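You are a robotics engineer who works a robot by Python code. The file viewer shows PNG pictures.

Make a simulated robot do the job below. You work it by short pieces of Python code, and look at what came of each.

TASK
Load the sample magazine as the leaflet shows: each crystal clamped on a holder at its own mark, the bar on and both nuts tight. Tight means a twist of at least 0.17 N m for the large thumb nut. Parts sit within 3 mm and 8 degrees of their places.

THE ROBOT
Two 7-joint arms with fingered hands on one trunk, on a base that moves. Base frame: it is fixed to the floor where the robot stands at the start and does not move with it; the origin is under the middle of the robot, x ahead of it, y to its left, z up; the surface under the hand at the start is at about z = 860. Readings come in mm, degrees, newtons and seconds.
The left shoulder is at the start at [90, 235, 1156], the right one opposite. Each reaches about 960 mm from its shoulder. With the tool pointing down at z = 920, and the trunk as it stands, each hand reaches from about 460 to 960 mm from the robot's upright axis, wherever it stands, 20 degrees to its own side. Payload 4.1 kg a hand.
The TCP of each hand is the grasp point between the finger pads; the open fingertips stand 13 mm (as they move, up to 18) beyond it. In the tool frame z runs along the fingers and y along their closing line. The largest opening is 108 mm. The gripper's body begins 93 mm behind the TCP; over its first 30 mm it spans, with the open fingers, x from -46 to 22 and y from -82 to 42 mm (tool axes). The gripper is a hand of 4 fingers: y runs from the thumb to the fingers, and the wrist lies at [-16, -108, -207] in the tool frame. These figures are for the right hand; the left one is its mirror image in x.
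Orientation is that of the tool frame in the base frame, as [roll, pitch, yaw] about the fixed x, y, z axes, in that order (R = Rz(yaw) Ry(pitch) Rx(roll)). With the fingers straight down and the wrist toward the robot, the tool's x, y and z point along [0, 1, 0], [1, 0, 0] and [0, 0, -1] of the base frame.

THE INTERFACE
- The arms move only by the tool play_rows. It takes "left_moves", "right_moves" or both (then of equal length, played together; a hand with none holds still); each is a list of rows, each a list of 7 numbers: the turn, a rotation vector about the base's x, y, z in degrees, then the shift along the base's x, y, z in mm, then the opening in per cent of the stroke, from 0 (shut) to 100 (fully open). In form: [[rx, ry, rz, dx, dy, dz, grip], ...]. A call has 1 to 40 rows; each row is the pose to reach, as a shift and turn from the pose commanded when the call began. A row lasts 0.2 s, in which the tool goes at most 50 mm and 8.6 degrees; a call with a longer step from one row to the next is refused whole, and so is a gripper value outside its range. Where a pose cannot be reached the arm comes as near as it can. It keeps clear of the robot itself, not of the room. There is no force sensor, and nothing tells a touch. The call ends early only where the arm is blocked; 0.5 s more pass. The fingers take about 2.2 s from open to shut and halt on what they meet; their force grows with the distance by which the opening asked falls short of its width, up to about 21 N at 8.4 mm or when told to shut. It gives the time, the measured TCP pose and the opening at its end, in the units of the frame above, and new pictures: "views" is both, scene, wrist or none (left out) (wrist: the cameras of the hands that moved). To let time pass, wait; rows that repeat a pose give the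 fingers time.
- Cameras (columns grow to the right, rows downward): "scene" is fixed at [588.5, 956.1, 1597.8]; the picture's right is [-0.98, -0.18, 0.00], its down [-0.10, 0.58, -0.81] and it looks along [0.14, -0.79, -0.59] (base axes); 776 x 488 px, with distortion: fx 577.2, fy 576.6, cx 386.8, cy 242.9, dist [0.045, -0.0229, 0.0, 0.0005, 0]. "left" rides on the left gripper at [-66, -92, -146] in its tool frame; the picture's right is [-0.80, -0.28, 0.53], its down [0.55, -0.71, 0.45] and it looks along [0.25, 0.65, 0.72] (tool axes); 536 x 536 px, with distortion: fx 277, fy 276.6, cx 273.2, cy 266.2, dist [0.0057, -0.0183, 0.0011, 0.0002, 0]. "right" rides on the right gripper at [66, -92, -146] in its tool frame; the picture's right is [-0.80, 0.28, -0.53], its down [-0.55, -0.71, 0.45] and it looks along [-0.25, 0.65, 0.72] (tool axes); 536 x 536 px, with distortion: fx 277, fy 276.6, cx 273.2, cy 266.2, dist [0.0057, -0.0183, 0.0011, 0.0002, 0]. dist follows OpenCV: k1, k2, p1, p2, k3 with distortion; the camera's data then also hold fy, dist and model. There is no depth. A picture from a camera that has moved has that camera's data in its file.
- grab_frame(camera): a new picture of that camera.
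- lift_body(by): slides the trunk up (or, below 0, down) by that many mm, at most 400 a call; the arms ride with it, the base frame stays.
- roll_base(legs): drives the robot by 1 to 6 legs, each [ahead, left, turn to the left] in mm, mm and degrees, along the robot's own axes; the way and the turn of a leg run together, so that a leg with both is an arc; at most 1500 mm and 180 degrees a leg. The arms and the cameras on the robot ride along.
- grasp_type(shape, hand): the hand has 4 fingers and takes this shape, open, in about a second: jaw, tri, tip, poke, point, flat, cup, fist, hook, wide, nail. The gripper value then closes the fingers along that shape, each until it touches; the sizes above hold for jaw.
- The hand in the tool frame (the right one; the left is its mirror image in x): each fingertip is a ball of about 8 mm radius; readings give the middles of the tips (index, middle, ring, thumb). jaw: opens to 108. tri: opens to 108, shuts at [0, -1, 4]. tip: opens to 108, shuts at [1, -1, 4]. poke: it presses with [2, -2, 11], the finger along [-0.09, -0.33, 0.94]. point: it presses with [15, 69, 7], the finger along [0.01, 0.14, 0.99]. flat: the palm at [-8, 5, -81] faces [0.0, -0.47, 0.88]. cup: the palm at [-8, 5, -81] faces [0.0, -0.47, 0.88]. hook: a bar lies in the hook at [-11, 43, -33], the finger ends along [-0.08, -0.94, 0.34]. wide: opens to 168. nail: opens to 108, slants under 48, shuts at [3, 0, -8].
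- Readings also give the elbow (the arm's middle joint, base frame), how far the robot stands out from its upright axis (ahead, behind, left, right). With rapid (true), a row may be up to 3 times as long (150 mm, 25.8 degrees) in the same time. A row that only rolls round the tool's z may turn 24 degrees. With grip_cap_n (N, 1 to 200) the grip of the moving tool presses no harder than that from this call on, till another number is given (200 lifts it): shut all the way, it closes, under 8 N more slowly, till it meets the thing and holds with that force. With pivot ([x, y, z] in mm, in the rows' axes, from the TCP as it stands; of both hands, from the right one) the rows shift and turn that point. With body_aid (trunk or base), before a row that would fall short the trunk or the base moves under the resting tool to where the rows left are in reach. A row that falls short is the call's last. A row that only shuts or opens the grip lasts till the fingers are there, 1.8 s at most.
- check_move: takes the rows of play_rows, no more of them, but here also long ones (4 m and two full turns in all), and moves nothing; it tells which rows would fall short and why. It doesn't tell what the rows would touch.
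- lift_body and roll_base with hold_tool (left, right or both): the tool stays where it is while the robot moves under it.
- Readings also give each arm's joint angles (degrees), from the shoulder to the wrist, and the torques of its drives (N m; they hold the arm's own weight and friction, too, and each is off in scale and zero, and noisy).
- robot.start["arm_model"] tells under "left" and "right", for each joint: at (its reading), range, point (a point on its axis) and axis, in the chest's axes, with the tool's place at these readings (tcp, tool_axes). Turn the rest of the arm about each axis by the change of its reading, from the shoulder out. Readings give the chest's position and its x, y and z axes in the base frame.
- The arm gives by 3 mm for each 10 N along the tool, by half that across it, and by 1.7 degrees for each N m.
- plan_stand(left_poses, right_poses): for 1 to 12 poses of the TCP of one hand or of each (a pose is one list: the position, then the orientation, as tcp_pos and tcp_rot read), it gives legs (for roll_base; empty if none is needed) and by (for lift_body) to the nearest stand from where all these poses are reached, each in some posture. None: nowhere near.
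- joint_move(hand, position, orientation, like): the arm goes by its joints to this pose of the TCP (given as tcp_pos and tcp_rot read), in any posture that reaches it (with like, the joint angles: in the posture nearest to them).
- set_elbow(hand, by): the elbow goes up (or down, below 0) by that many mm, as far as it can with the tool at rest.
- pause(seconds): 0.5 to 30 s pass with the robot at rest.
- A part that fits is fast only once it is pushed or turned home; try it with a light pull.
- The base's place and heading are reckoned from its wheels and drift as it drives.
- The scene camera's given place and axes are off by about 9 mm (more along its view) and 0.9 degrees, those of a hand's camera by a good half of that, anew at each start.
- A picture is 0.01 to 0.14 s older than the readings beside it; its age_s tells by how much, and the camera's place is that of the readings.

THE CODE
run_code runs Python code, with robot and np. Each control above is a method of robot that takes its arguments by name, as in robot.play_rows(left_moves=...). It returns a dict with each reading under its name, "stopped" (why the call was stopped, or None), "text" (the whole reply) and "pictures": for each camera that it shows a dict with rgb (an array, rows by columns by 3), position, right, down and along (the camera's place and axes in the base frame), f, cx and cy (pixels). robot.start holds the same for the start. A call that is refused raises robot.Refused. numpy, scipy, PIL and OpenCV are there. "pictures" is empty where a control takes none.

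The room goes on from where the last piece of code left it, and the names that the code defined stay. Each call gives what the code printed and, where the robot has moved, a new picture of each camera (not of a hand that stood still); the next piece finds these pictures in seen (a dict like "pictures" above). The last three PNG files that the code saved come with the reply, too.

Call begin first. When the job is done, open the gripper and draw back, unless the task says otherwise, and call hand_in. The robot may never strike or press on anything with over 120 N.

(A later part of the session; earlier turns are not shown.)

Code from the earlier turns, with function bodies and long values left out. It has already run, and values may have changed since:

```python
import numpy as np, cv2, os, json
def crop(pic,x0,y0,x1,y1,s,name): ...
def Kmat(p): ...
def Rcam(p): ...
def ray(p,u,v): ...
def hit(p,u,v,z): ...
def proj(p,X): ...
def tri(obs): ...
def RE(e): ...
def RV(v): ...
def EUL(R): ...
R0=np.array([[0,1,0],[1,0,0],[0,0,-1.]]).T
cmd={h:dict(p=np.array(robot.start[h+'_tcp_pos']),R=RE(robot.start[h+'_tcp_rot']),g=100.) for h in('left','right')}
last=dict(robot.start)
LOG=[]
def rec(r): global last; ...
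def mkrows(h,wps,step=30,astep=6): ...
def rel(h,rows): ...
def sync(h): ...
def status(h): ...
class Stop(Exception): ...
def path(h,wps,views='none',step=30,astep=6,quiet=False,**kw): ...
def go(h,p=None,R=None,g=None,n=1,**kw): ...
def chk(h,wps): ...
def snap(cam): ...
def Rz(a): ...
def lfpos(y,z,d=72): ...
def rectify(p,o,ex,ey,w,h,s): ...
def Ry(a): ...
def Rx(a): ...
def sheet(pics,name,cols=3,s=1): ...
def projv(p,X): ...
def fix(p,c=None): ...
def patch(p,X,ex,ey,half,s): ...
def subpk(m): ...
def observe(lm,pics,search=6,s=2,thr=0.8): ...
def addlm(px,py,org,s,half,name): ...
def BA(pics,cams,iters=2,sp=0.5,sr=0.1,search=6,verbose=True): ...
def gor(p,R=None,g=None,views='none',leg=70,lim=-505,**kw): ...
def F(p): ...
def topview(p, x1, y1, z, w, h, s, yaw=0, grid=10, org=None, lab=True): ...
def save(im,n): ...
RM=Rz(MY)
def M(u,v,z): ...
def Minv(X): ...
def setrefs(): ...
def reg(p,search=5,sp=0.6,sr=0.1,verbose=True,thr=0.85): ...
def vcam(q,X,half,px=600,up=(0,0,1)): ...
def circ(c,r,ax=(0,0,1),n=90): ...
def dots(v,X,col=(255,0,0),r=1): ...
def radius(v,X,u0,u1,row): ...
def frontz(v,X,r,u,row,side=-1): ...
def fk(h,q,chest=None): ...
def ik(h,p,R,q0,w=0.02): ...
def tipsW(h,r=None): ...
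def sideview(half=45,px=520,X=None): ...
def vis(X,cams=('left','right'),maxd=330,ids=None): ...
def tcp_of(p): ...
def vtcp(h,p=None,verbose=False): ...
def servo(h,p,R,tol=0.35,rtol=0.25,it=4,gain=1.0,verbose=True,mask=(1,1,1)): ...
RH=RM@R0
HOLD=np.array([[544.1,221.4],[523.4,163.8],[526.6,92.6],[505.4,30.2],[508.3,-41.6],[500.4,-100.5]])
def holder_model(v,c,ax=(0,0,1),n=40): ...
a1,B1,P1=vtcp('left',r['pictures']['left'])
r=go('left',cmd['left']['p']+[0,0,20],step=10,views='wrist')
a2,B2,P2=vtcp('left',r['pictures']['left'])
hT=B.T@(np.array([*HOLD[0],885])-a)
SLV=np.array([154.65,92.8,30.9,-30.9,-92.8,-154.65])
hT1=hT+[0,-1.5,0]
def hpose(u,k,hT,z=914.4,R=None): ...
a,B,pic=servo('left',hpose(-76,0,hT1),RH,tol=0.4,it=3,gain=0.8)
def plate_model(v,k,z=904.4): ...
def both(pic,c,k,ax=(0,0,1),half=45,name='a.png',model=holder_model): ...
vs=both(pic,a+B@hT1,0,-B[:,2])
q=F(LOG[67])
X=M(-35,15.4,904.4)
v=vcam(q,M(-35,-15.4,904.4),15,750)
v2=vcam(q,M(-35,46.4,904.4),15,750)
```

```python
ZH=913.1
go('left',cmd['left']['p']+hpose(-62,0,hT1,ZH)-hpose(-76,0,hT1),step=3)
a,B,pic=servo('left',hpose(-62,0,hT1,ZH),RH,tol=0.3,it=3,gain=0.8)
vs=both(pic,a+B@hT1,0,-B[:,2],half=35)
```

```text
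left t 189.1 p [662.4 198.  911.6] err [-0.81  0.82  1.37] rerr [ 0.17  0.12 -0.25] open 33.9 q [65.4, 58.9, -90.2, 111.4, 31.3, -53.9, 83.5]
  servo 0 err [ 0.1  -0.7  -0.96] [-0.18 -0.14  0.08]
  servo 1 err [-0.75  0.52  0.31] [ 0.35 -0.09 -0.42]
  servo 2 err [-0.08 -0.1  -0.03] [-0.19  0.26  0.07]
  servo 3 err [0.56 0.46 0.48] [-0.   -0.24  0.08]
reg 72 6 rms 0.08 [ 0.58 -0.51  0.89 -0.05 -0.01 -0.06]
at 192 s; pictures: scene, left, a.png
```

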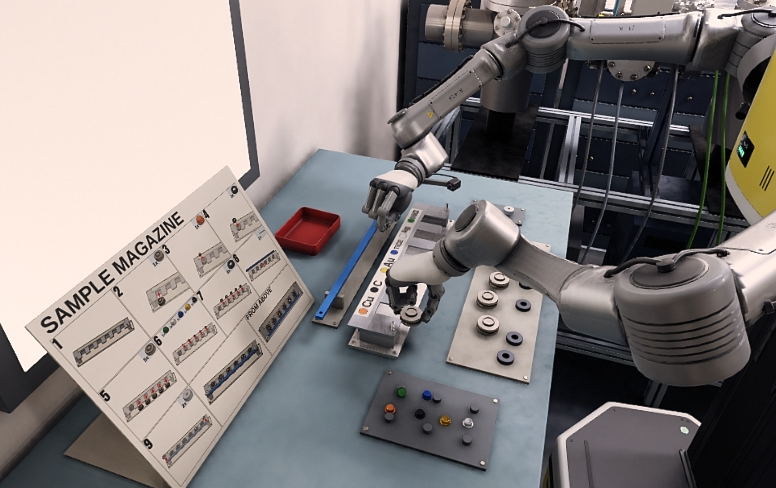

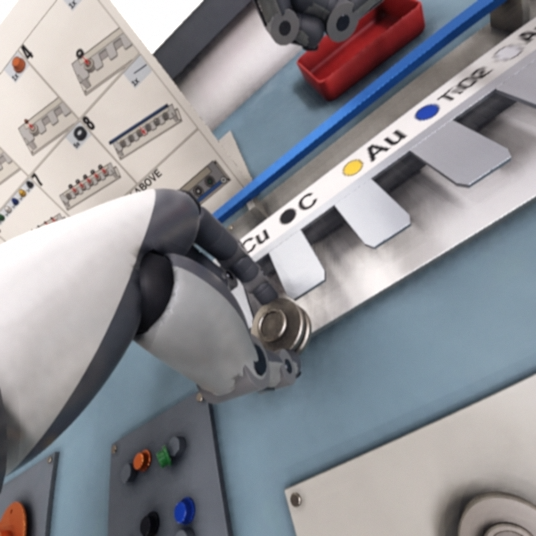

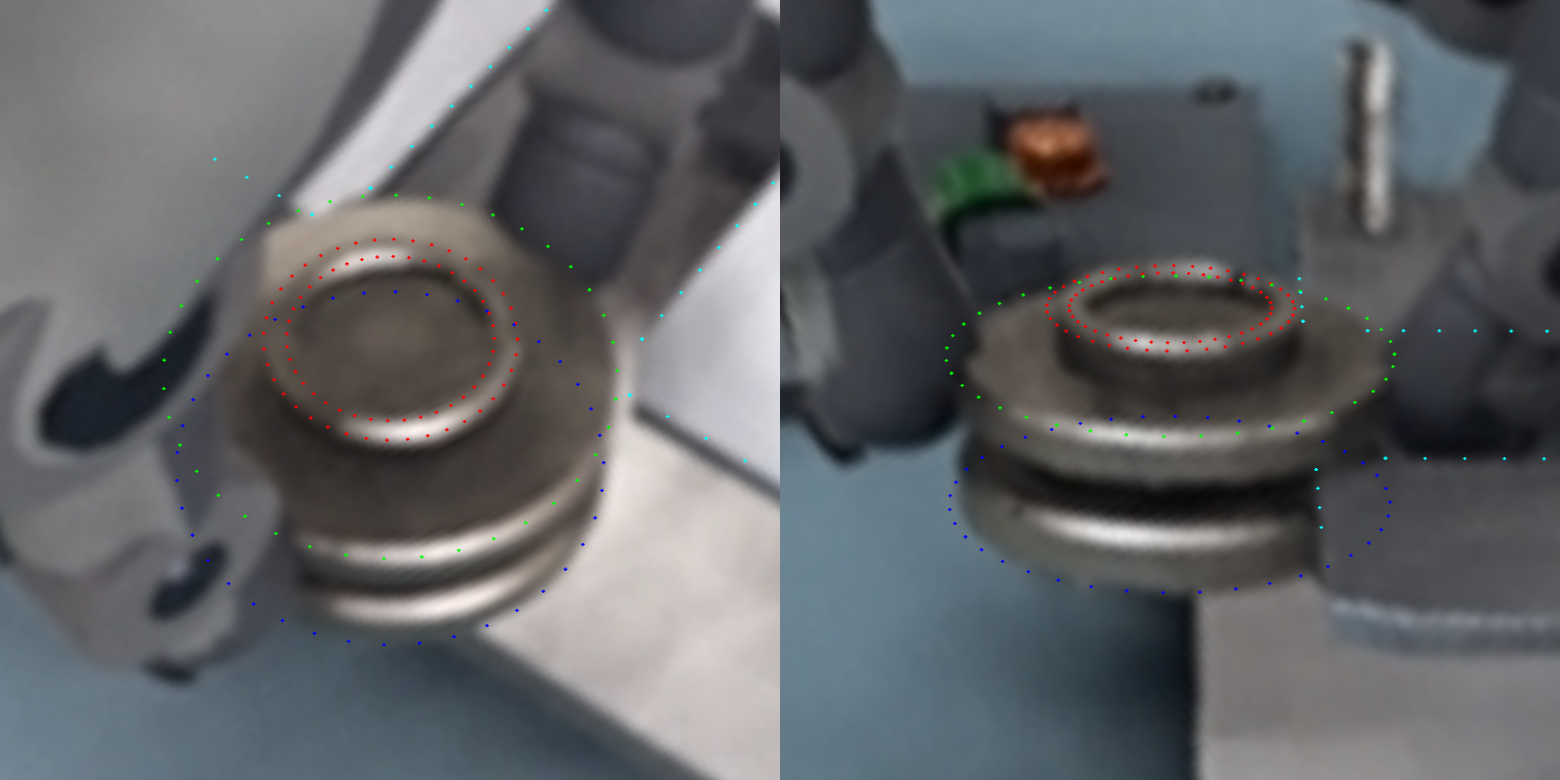

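```python
ZH=913.4
d=hpose(-62,0,hT1,ZH)-a
path('left',[dict(p=cmd['left']['p']+d*0.9,n=2),dict(p=cmd['left']['p']+d*0.9+RM@[8,0,0],step=1.5)])
a,B,pic=vtcp('left'); print(Minv(a+B@hT1),last['left_fingertips'],last['left_joint torques'])
vs=both(pic,a+B@hT1,0,-B[:,2],half=35)
```

```text
left t 193.9 p [669.3 196.9 911.6] err [-1.74  0.62  1.21] rerr [0.08 0.1  0.06] open 33.3 q [65.6, 58.3, -89.8, 109.9, 32.2, -53.3, 82.6]
[-54.19 155.38 914.06] [[-0.2, 24.1, 5.1], [9.1, -1.7, -62.7], [26.7, -4.1, -70.9], [2.1, -26.1, 3.0]] [22.0, 8.72, 13.03, 1.35, -1.23, 0.35, 0.09]
reg 74 6 rms 0.08 [ 0.59 -0.37  0.87 -0.04 -0.01 -0.07]
at 194 s; pictures: scene, left, a.png
```

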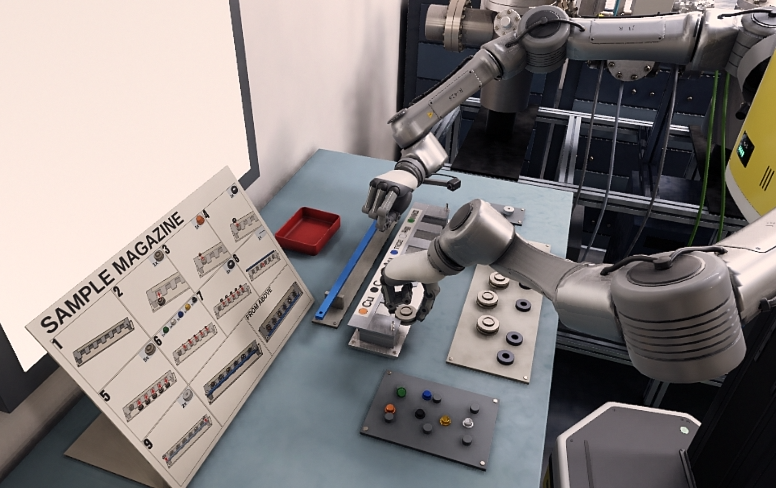

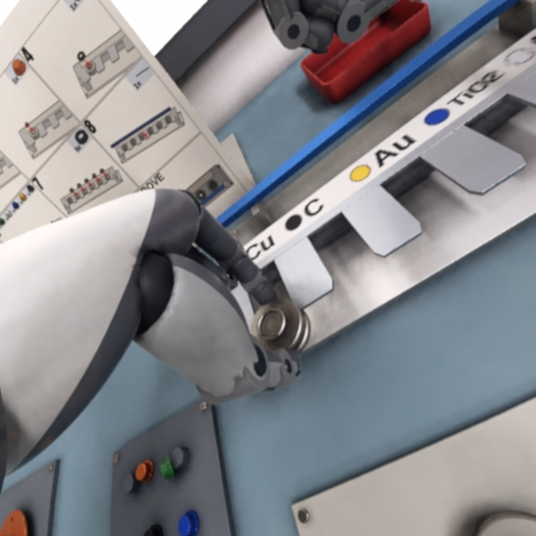

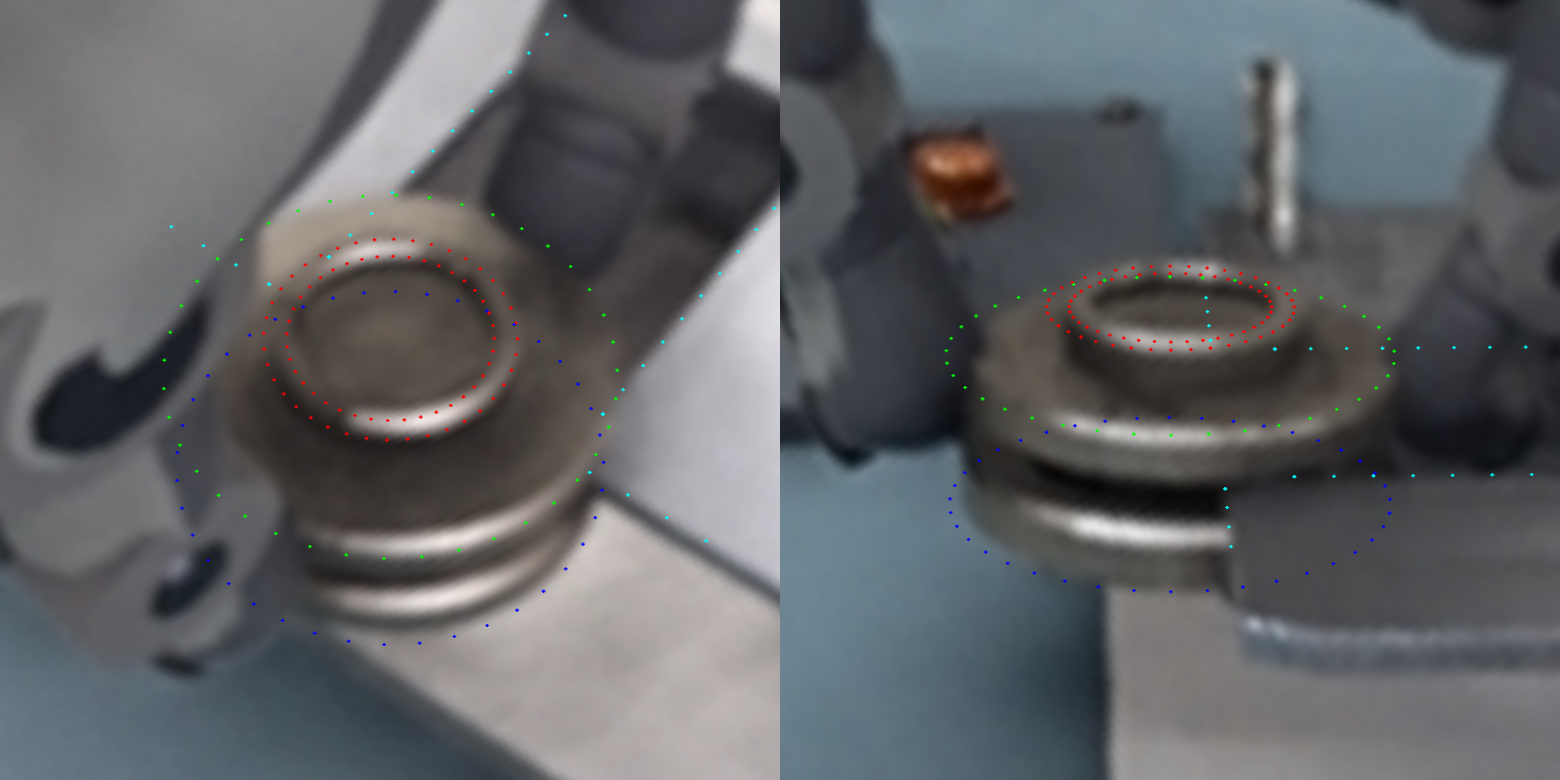

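```python
path('left',[dict(p=cmd['left']['p']+RM@[3,-0.5,-0.5],step=1.5),dict(p=cmd['left']['p']+RM@[13,-0.5,-0.5],step=2)])
a,B,pic=vtcp('left'); print(Minv(a+B@hT1),last['left_fingertips'],last['left_joint torques'])
vs=both(pic,a+B@hT1,0,-B[:,2],half=35)
```

```text
left t 196.0 p [681.7 195.1 909.9] err [-2.15  1.09  0.01] rerr [0.08 0.1  0.06] open 33.7 q [67.0, 57.1, -90.5, 107.6, 33.6, -52.1, 81.9]
[-40.83 154.46 913.38] [[-0.2, 23.9, 2.9], [9.1, -1.7, -62.7], [26.7, -4.1, -70.9], [2.3, -27.6, 3.1]] [21.66, 8.54, 12.75, 0.94, -1.09, 0.35, 0.08]
reg 76 6 rms 0.08 [ 0.59 -0.36  0.81 -0.03 -0.01 -0.08]
at 196 s; pictures: scene, left, a.png
```

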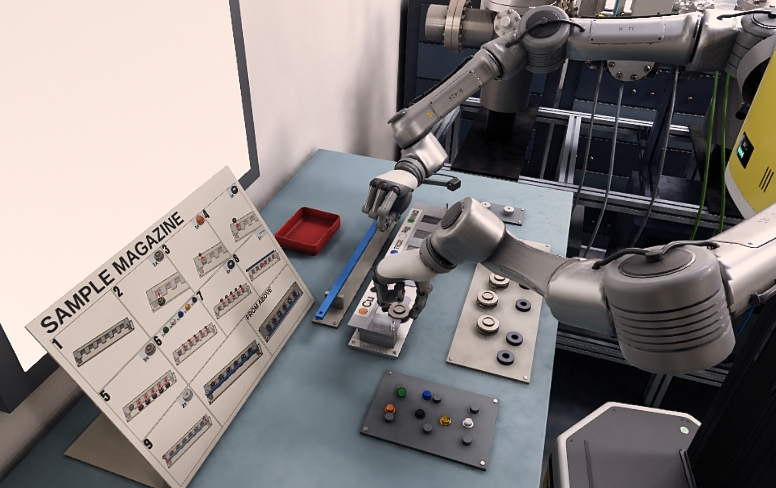

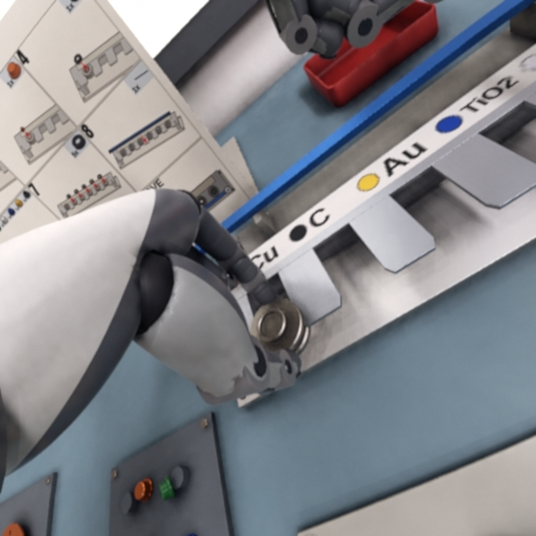

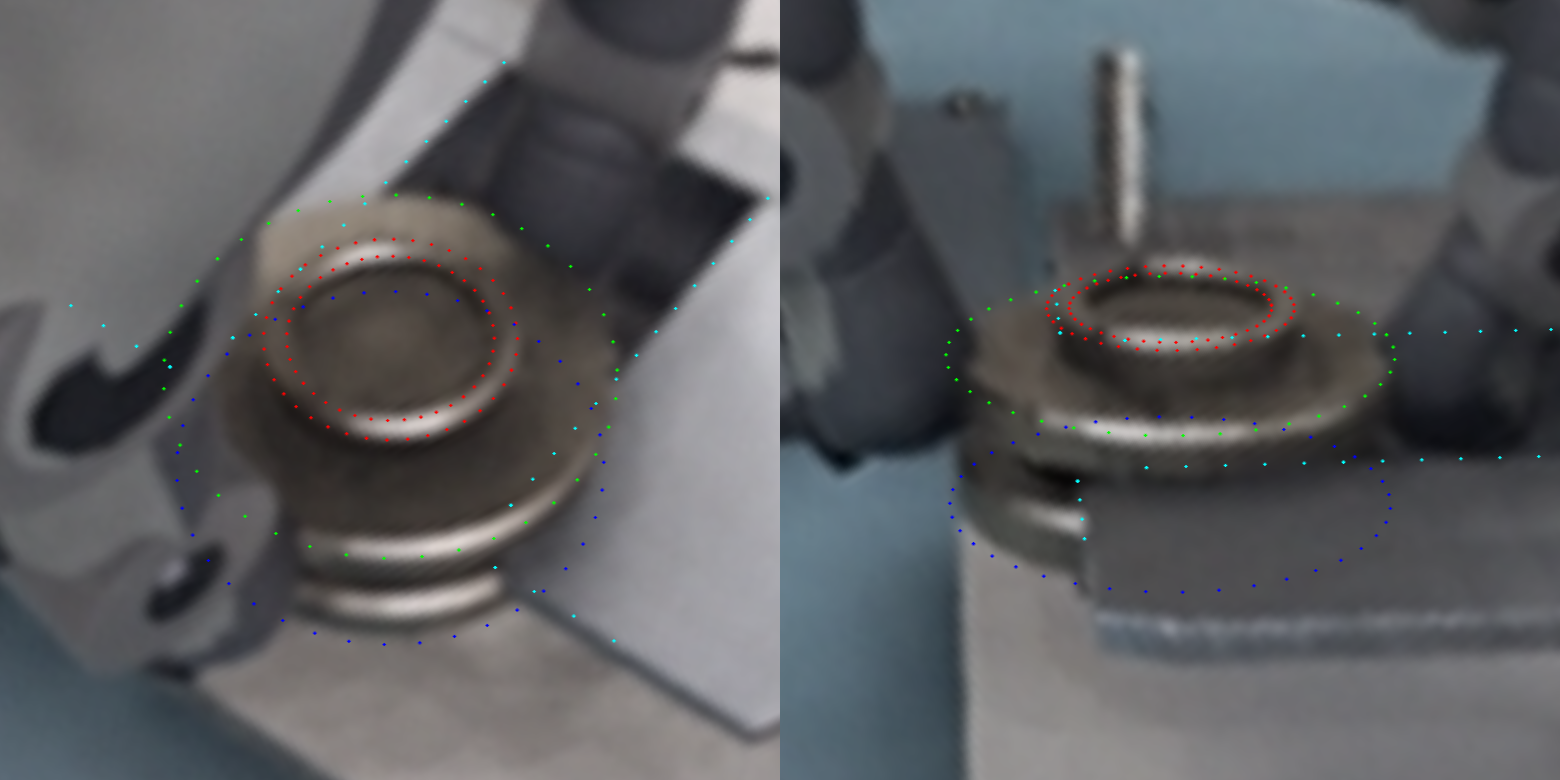

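```python
r=go('left',g=41); print(r['left_fingertips'])
go('left',cmd['left']['p']+[0,0,28],step=6)
a,B,pic=vtcp('left')
vs=both(pic,M(-40.5,SLV[0],913),0,half=35)
RP=RM@Ry(-12)@R0; TH=np.array([4.4,-40.5,3.2])
def ppose(u,k,z=907): return M(u,SLV[k],z)-RP@TH
go('left',ppose(-78,0,935),RP,g=60,step=12,astep=4)
r=go('left',ppose(-78,0),step=8); print(r['left_fingertips'])
```

```text
left t 197.5 p [681.5 195.3 909.9] err [-2.35  1.29  0.01] rerr [0.08 0.1  0.06] open 43.7 q [67.0, 57.1, -90.5, 107.6, 33.7, -52.2, 81.9]
[[-0.3, 29.6, 5.8], [9.0, -5.4, -53.2], [26.8, -6.2, -62.7], [3.0, -31.4, 2.6]]
left t 199.0 p [682.  194.4 938.5] err [-1.85  0.39  0.61] rerr [0.08 0.1  0.06] open 43.3 q [69.2, 58.8, -89.6, 110.0, 36.8, -53.8, 80.7]
reg 78 6 rms 0.08 [ 0.63 -0.24  0.88 -0.   -0.   -0.08]
left t 200.3 p [679.8 190.9 947.2] err [-2.56  0.42  0.65] rerr [-0.03 -0.2   0.05] open 66.2 q [62.1, 60.3, -86.9, 113.6, 15.4, -54.7, 90.7]
left t 201.6 p [680.4 189.5 919.7] err [-1.96 -0.98  1.15] rerr [-0.01 -0.1   0.05] open 66.7 q [59.0, 58.3, -86.7, 110.8, 12.1, -53.5, 91.3]
[[0.5, 39.8, 4.7], [9.3, -3.7, -51.2], [27.0, -7.6, -60.4], [4.1, -39.8, 2.6]]
at 202 s; pictures: scene, left, a.png
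```

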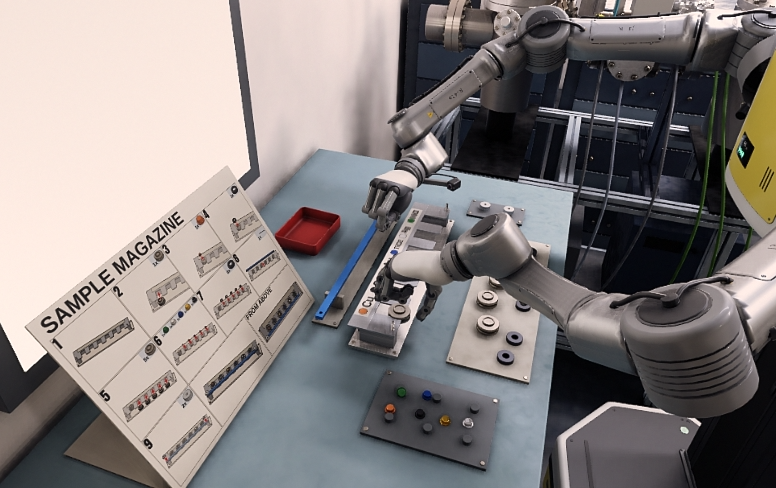

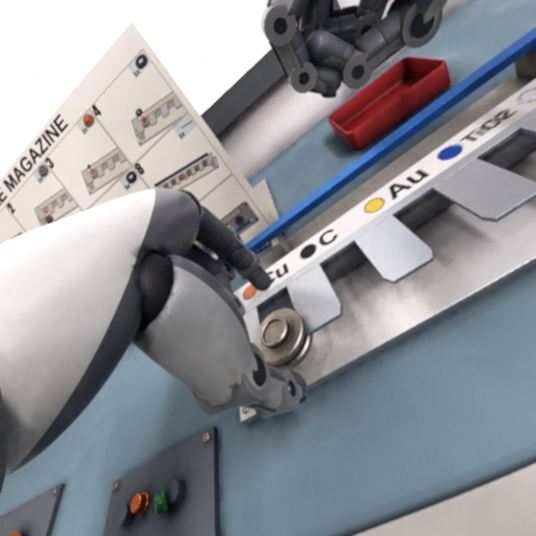

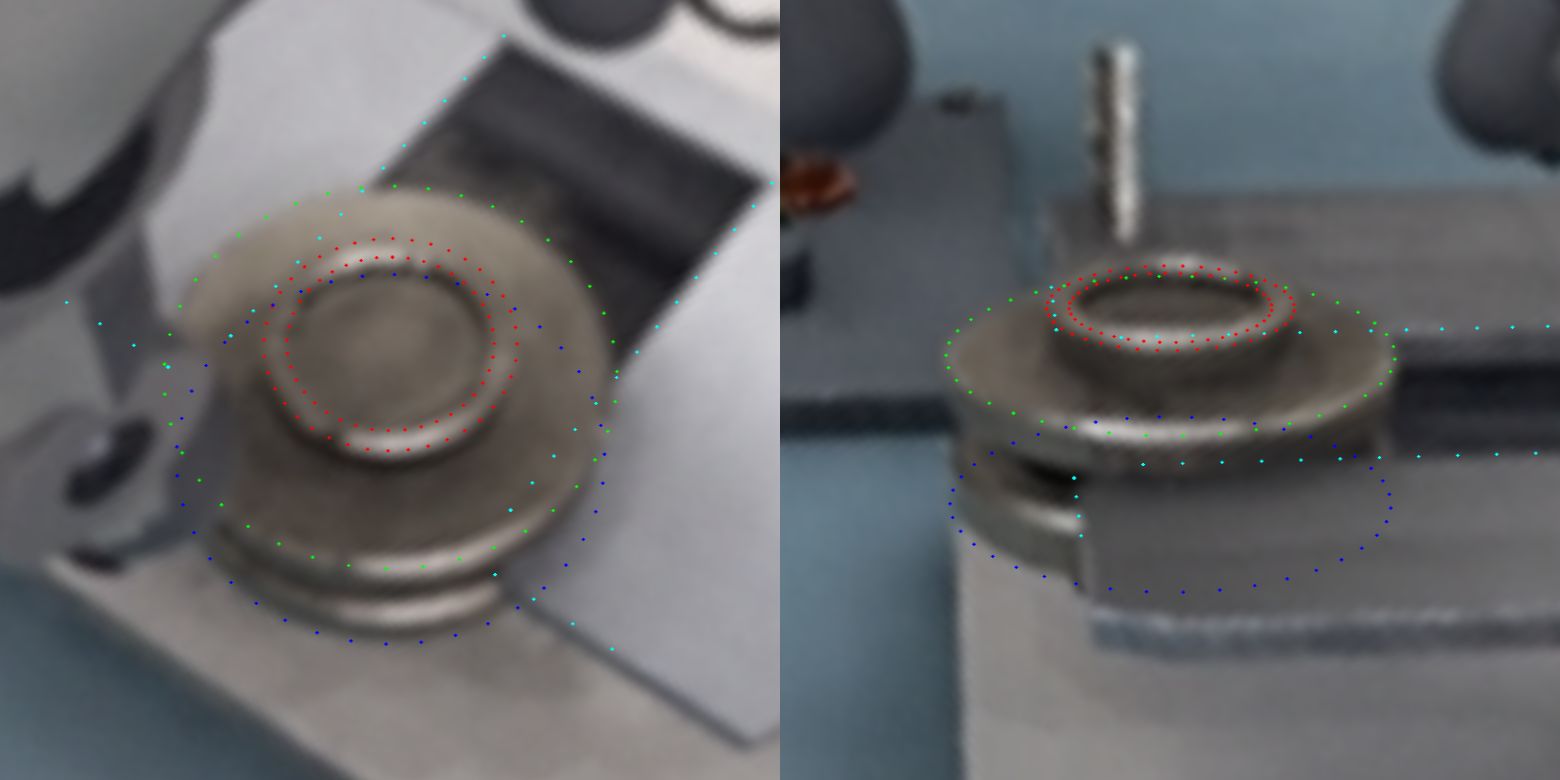

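```python
a,B,pic=servo('left',ppose(-76,0),RP,tol=0.7,rtol=0.5,it=2,gain=0.8)
go('left',cmd['left']['p']+RM@[33,0,0],step=2.5)
a,B,pic=vtcp('left'); print(Minv(a+B@np.array(last['left_fingertips'][3])),last['left_fingertips'][3],last['left_opening'],last['left_joint torques'])
vs=both(pic,M(-15,SLV[0],913),0,half=35)
```

```text
servo 0 err [ 3.14 -0.16 -0.2 ] [-0.04  0.22  0.06]
  servo 1 err [0.74 0.27 0.06] [-0.07  0.21  0.04]
  servo 2 err [-0.38 -0.34 -0.82] [-0.08  0.21  0.03]
left t 206.6 p [716.7 186.1 917.9] err [-1.46  0.04 -0.54] rerr [-0.01 -0.1   0.05] open 68.7 q [61.9, 55.6, -87.4, 104.3, 15.4, -50.1, 89.6]
[-42.73 154.36 907.7 ] [4.1, -39.8, 2.6] 68.7 [21.08, 9.45, 12.46, 1.91, -1.04, 0.15, 0.14]
reg 83 5 rms 0.09 [ 0.56 -0.15  0.96  0.01 -0.02 -0.06]
at 207 s; pictures: scene, left, a.png
```

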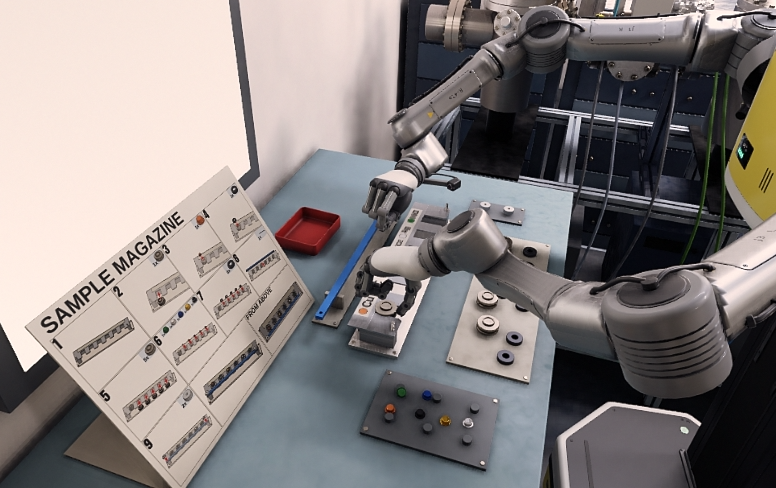

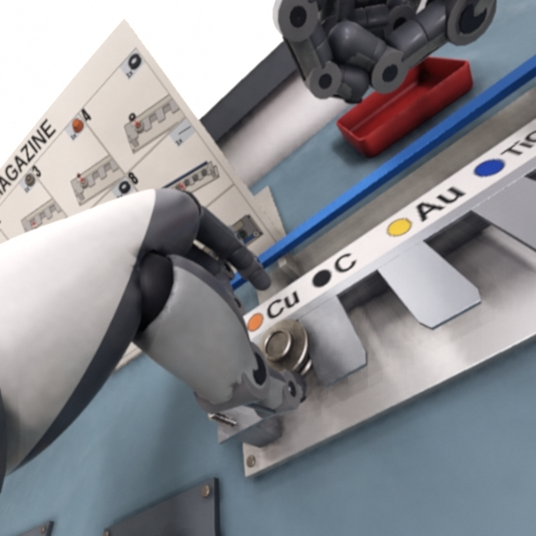

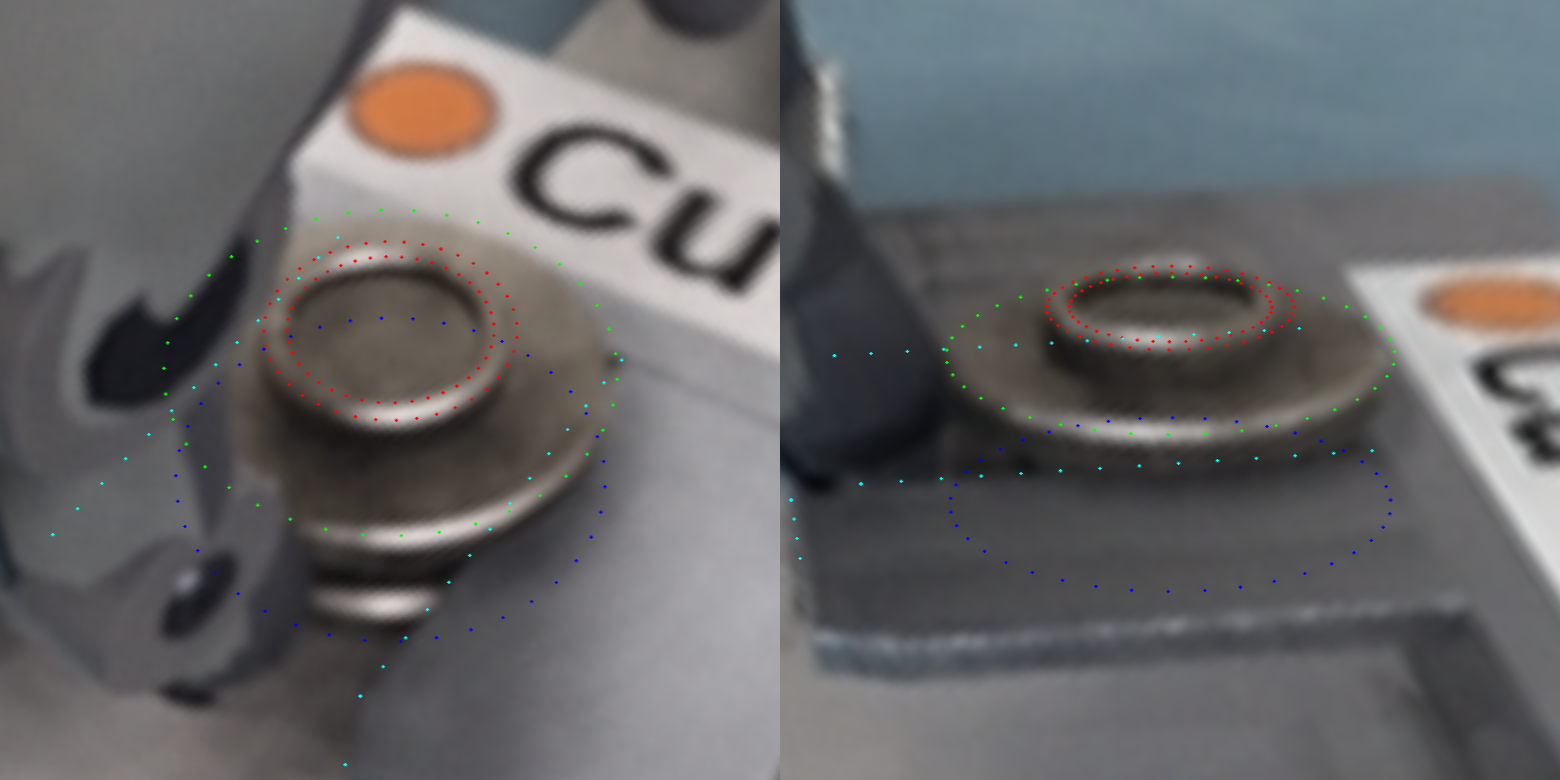

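```python
go('left',cmd['left']['p']+RM@[3.5,0,0],step=1.2)
a,B,pic=vtcp('left'); print(Minv(a+B@np.array(last['left_fingertips'][3])),last['left_fingertips'][3],last['left_opening'],last['left_joint torques'])
vs=both(pic,M(-15,SLV[0],913),0,half=35)
go('left',cmd['left']['p']+RM@[-8,0,0],step=3)
go('left',cmd['left']['p']+RM@[-5,0,35],step=10)
a,B,pic=vtcp('left')
vs=both(pic,M(-15,SLV[0],913),0,half=28,name='b.png')
```

```text
left t 207.5 p [720.1 184.4 919. ] err [-1.52 -1.18  0.56] rerr [-0.01 -0.1   0.05] open 66.8 q [62.0, 55.2, -87.3, 103.7, 15.7, -49.9, 89.4]
[-40.89 154.41 908.31] [4.3, -40.9, 1.8] 66.8 [22.7, 8.84, 12.97, 1.2, -1.06, 0.34, 0.07]
reg 85 5 rms 0.09 [ 0.66 -0.2   0.97  0.02 -0.03 -0.07]
left t 208.4 p [712.3 187.8 919. ] err [-1.4   1.12  0.56] rerr [-0.03 -0.2   0.05] open 68.4 q [61.5, 55.9, -87.1, 105.0, 15.0, -50.5, 89.7]
left t 209.6 p [707.2 186.8 954.8] err [-1.55 -0.56  1.36] rerr [-0.03 -0.2   0.05] open 68.9 q [65.2, 58.8, -87.6, 109.6, 18.8, -52.5, 89.2]
reg 87 5 rms 0.07 [ 0.58 -0.09  0.98  0.03 -0.01 -0.04]
at 210 s; pictures: scene, left, a.png, b.png
```

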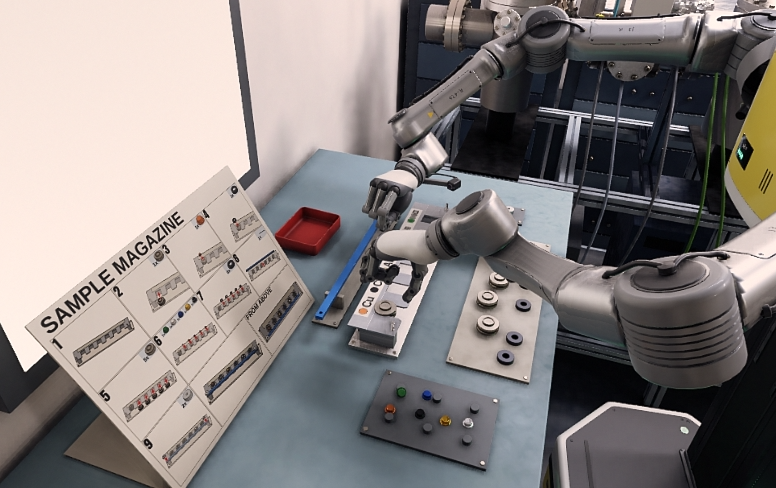

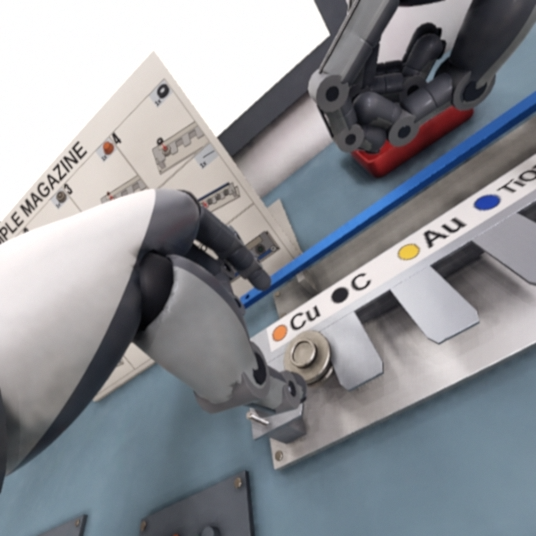

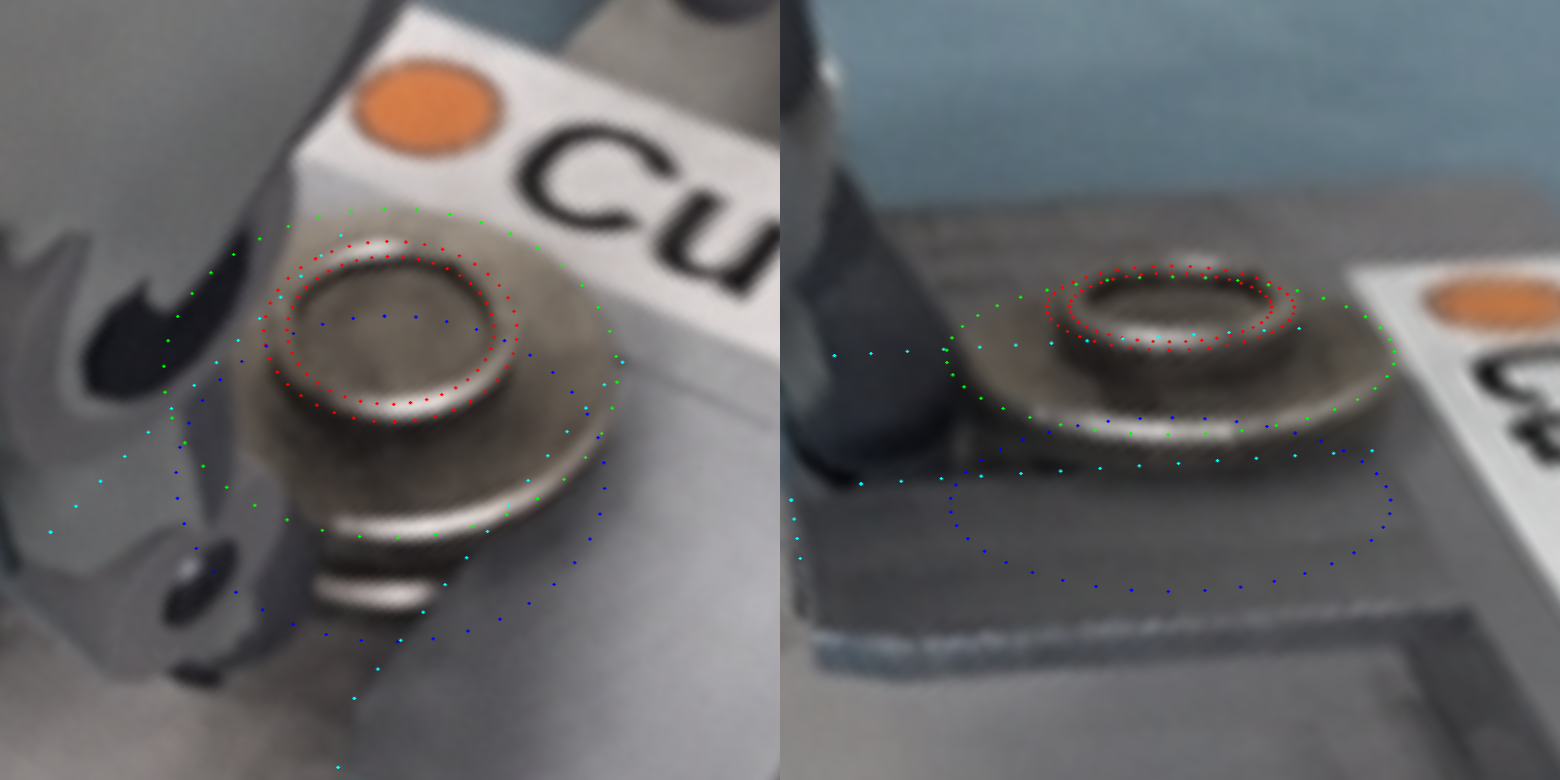

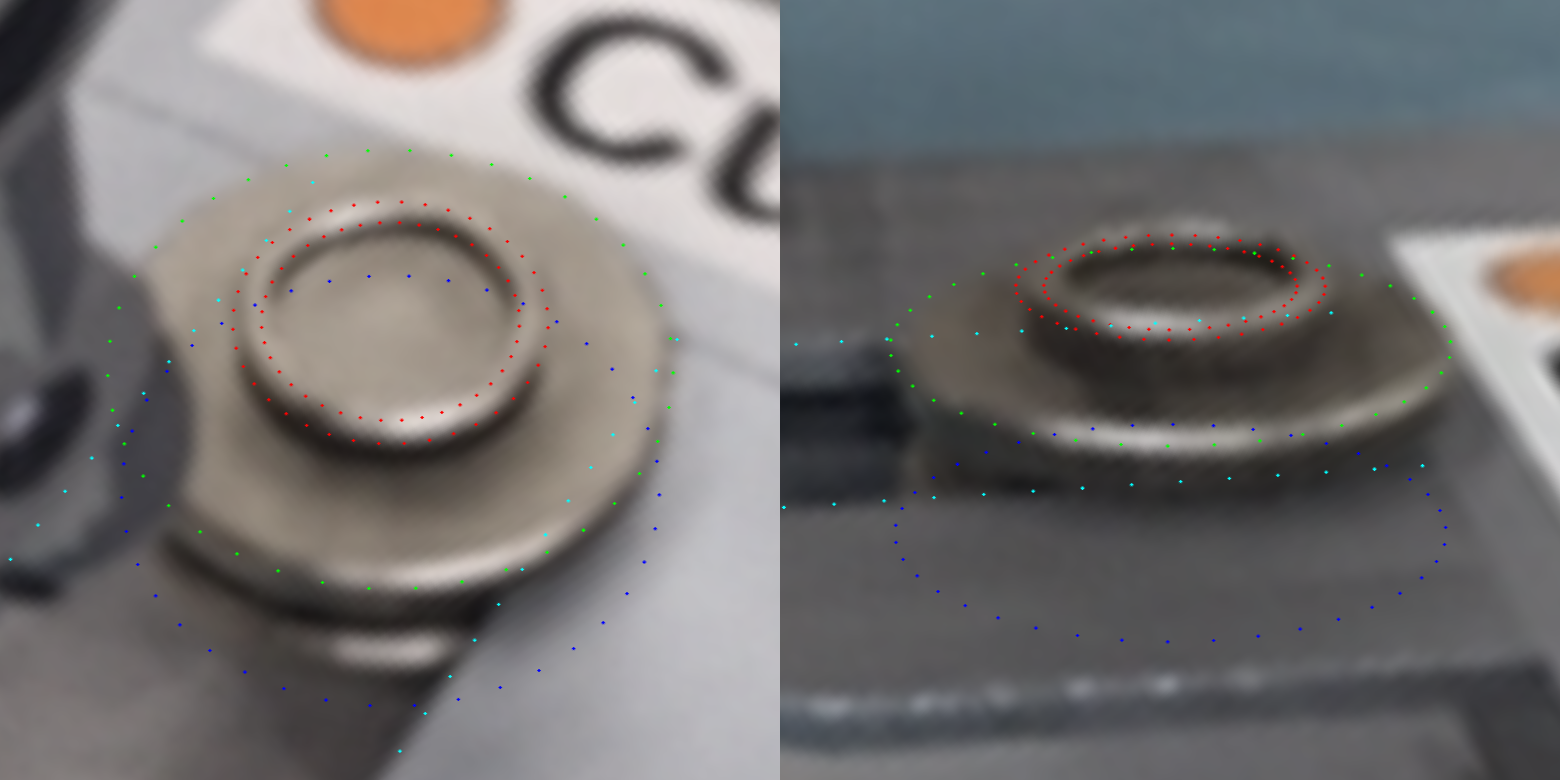

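```python
go('left',[615,120,960],RH,step=20)
rec(robot.grasp_type(shape='nail',hand='left')); cmd['left']['g']=100
ims=[]
for g in (20,11):
    go('left',g=g,quiet=True); r=rec(robot.pause(seconds=0.5)); print(g,r['left_opening'],r['left_fingertips'][0],r['left_fingertips'][3])
    p=snap('right'); q=reg(p); a,B,_=vtcp('left')
    v=vcam(q,a+[0,0,8],35,780); dots(v,a+np.array(last['left_fingertips'])[[0,3]]@B.T,r=2); dots(v,a+np.array([[-1,y,0] for y in range(-30,31,2)])@B.T,(0,255,0),1); ims.append(v)
sheet(ims,'a.png',2); print(q['position'])
save(np.hstack([topview(F(LOG[i]),675,420,873.5,100,150,7) for i in (20,9)]),'b.png')
```

```text
left t 211.2 p [613.4 118.9 961.5] err [-1.6 -1.1  1.5] rerr [ 0.17 -0.23  0.05] open 69.0 q [70.1, 54.6, -88.7, 122.9, 32.5, -68.7, 91.2]
20 21.8 [-2.0, 18.4, -7.2] [0.1, -18.9, -8.9]
reg 88 5 rms 0.08 [ 0.59 -0.23  0.9  -0.    0.01 -0.05]
11 11.9 [-2.8, 14.1, -6.8] [-1.2, -13.4, -8.8]
reg 90 5 rms 0.07 [ 0.59 -0.18  0.95  0.01  0.   -0.05]
[ 624.9  -69.6 1011.3]
at 217 s; pictures: scene, left, a.png, b.png
```

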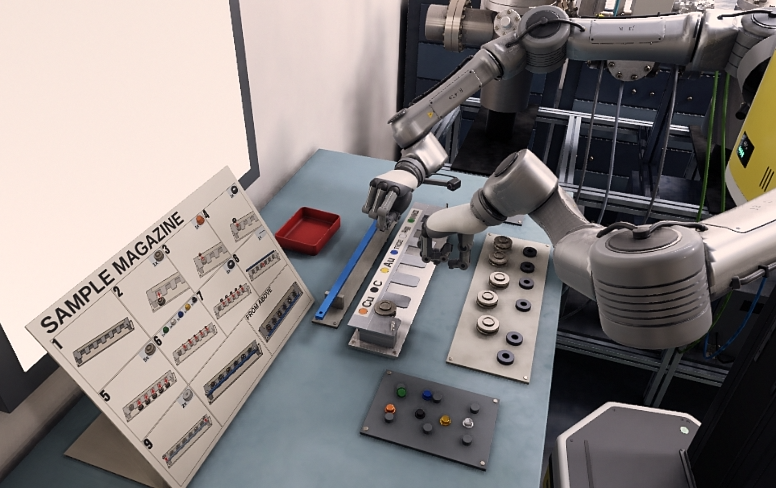

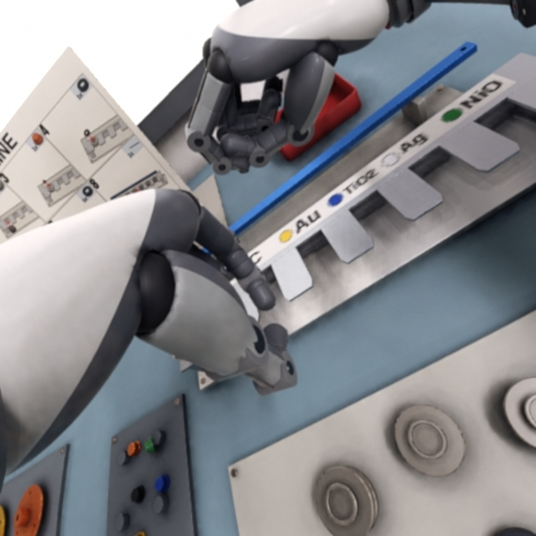

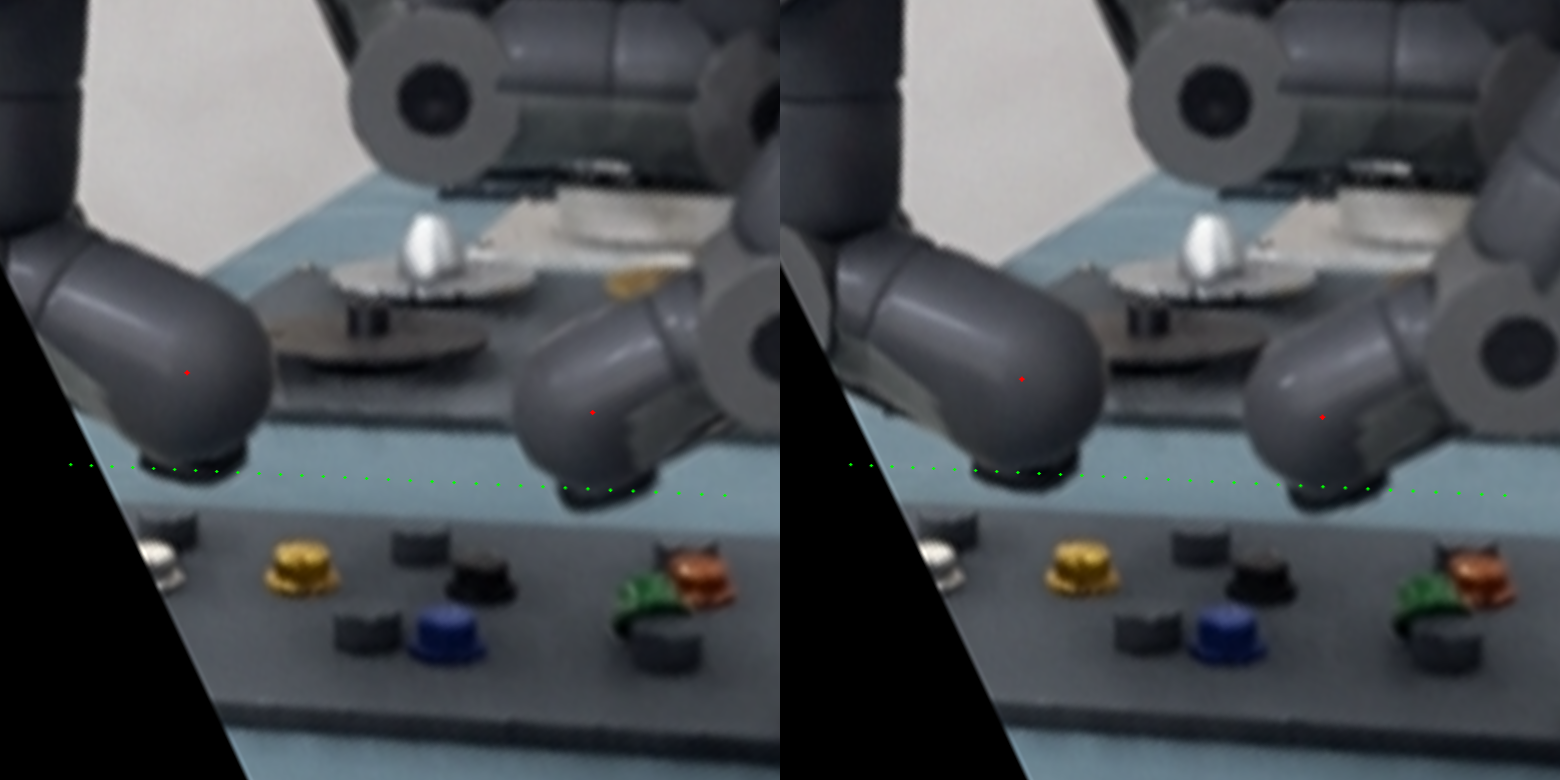

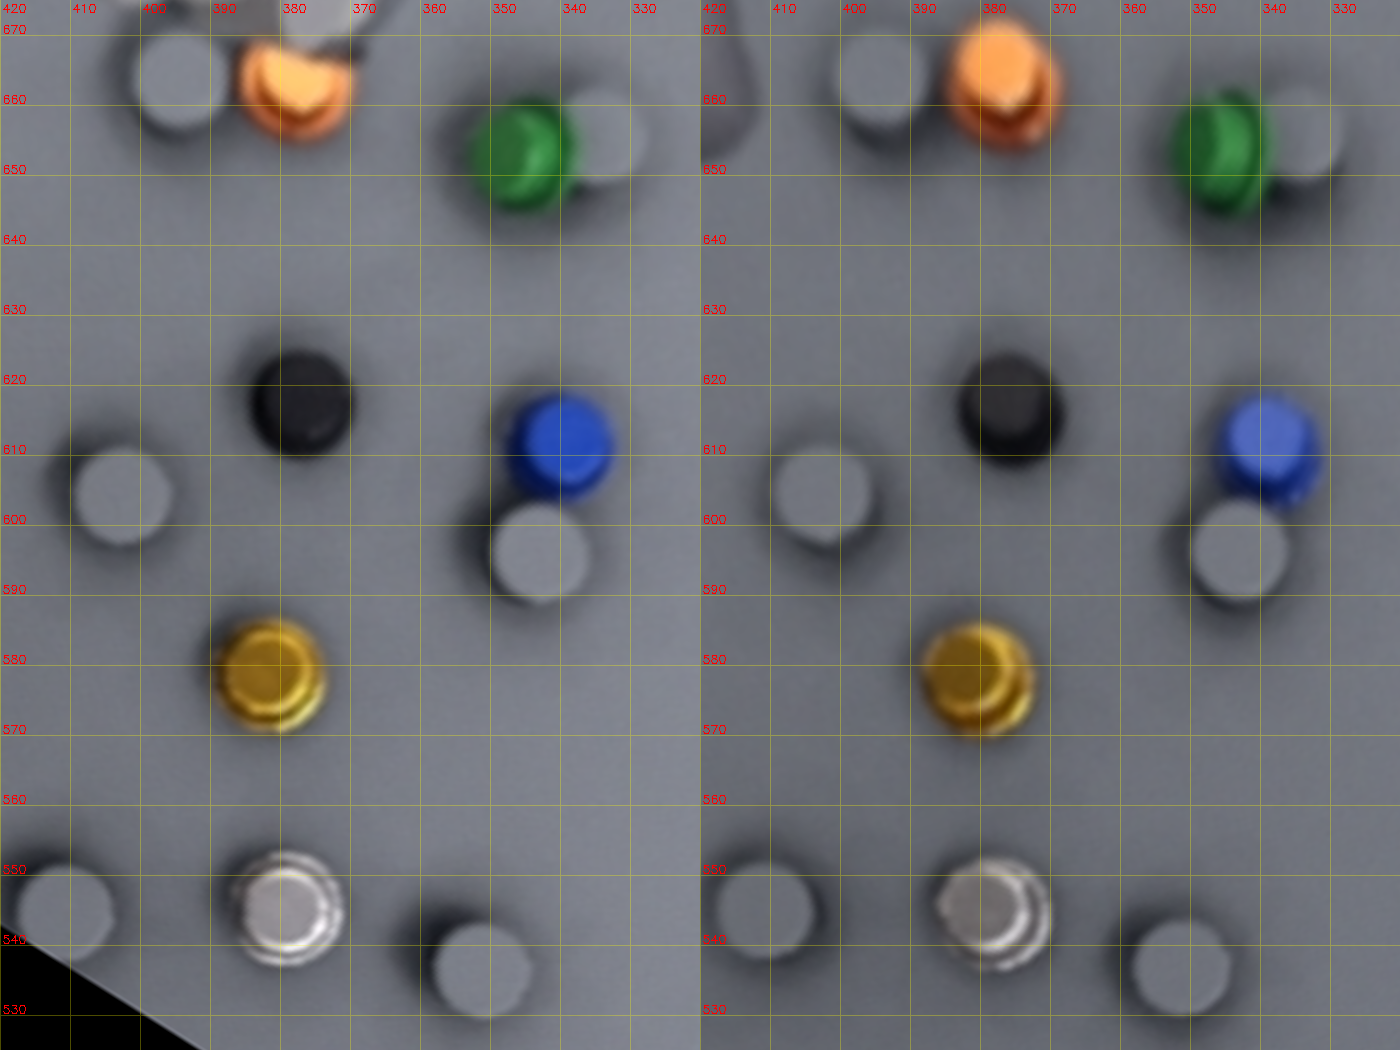

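```python
CRY=dict(Cu=(664.6,377.3),C=(617.6,376.6),Au=(579.1,381.5),Ti=(611.7,339.0),Ag=(545.2,379.4))
NM=np.array([-1.6,0.,0.])
def crystal_model(v,c,ax=(0,0,1),n=30):
    ax=np.array(ax,float)
    for r_,dz,col in((6,0,(255,0,0)),(8,-6,(0,255,0))): dots(v,circ(c+ax*dz,r_,ax,n),col)
    return v
go('left',g=21)
tg=np.array([*CRY['Cu'],867.3])-R0@NM
go('left',tg+[0,0,90],R0,step=25)
go('left',tg+[0,0,14],step=15)
a,B,pic=servo('left',tg+[0,0,12],R0,tol=0.5,it=3,gain=0.8)
for dz in (8,2,1.5,1.5):
    go('left',cmd['left']['p']-[0,0,dz],step=3,quiet=True); a,B,pic=vtcp('left'); print(a-tg,cmd['left']['p']-tg,last['left_fingertips'][0],last['left_fingertips'][3],last['left_joint torques'])
v=vcam(F(pic),np.array([*CRY['Cu'],872]),35,800); crystal_model(v,np.array([*CRY['Cu'],873.5])); dots(v,a+np.array(last['left_fingertips'])[[0,3]]@B.T,(255,255,0),3); save(v['rgb'],'a.png')
```

```text
left t 217.8 p [613.6 119.3 961.5] err [-1.4 -0.7  1.5] rerr [ 0.09 -0.11  0.05] open 21.7 q [70.2, 54.6, -88.7, 122.8, 32.7, -68.6, 91.1]
left t 221.2 p [663.4 377.1 958.2] err [-1.2 -1.8  0.9] rerr [-0.2  0.  -0.1] open 21.7 q [65.1, 78.6, -89.2, 111.2, 41.1, -42.5, 74.3]
left t 223.5 p [663.3 379.4 883.4] err [-1.3  0.5  2.1] rerr [-0.2  0.  -0.1] open 21.7 q [57.9, 73.4, -89.6, 104.7, 31.5, -38.5, 79.5]
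  servo 0 err [ 2.04 -0.24 -3.76] [0.07 0.11 0.15]
  servo 1 err [ 0.49  0.23 -0.45] [0.06 0.09 0.15]
[-0.54 -0.22  4.42] [ 1.63 -0.19  2.99] [-1.6, 19.7, -6.5] [-0.1, -19.7, -8.9] [17.87, 11.78, 12.05, 0.48, -0.85, 0.44, 0.07]
[ 0.09 -0.59  2.23] [ 1.63 -0.19  0.99] [-1.6, 19.7, -6.5] [-0.1, -19.7, -8.9] [17.7, 12.02, 12.04, -0.55, -0.88, 0.41, 0.11]
[-0.77  0.16  0.98] [ 1.63 -0.19 -0.51] [-1.6, 19.7, -6.5] [-0.1, -19.7, -8.9] [17.88, 11.58, 11.78, -0.61, -0.83, 0.38, 0.07]
[-0.05 -0.31  0.06] [ 1.63 -0.19 -2.01] [-1.5, 18.8, -7.8] [-0.1, -19.7, -8.9] [16.5, 11.42, 11.24, 0.46, -0.7, 0.53, 0.13]
at 227 s; pictures: scene, left, a.png
```

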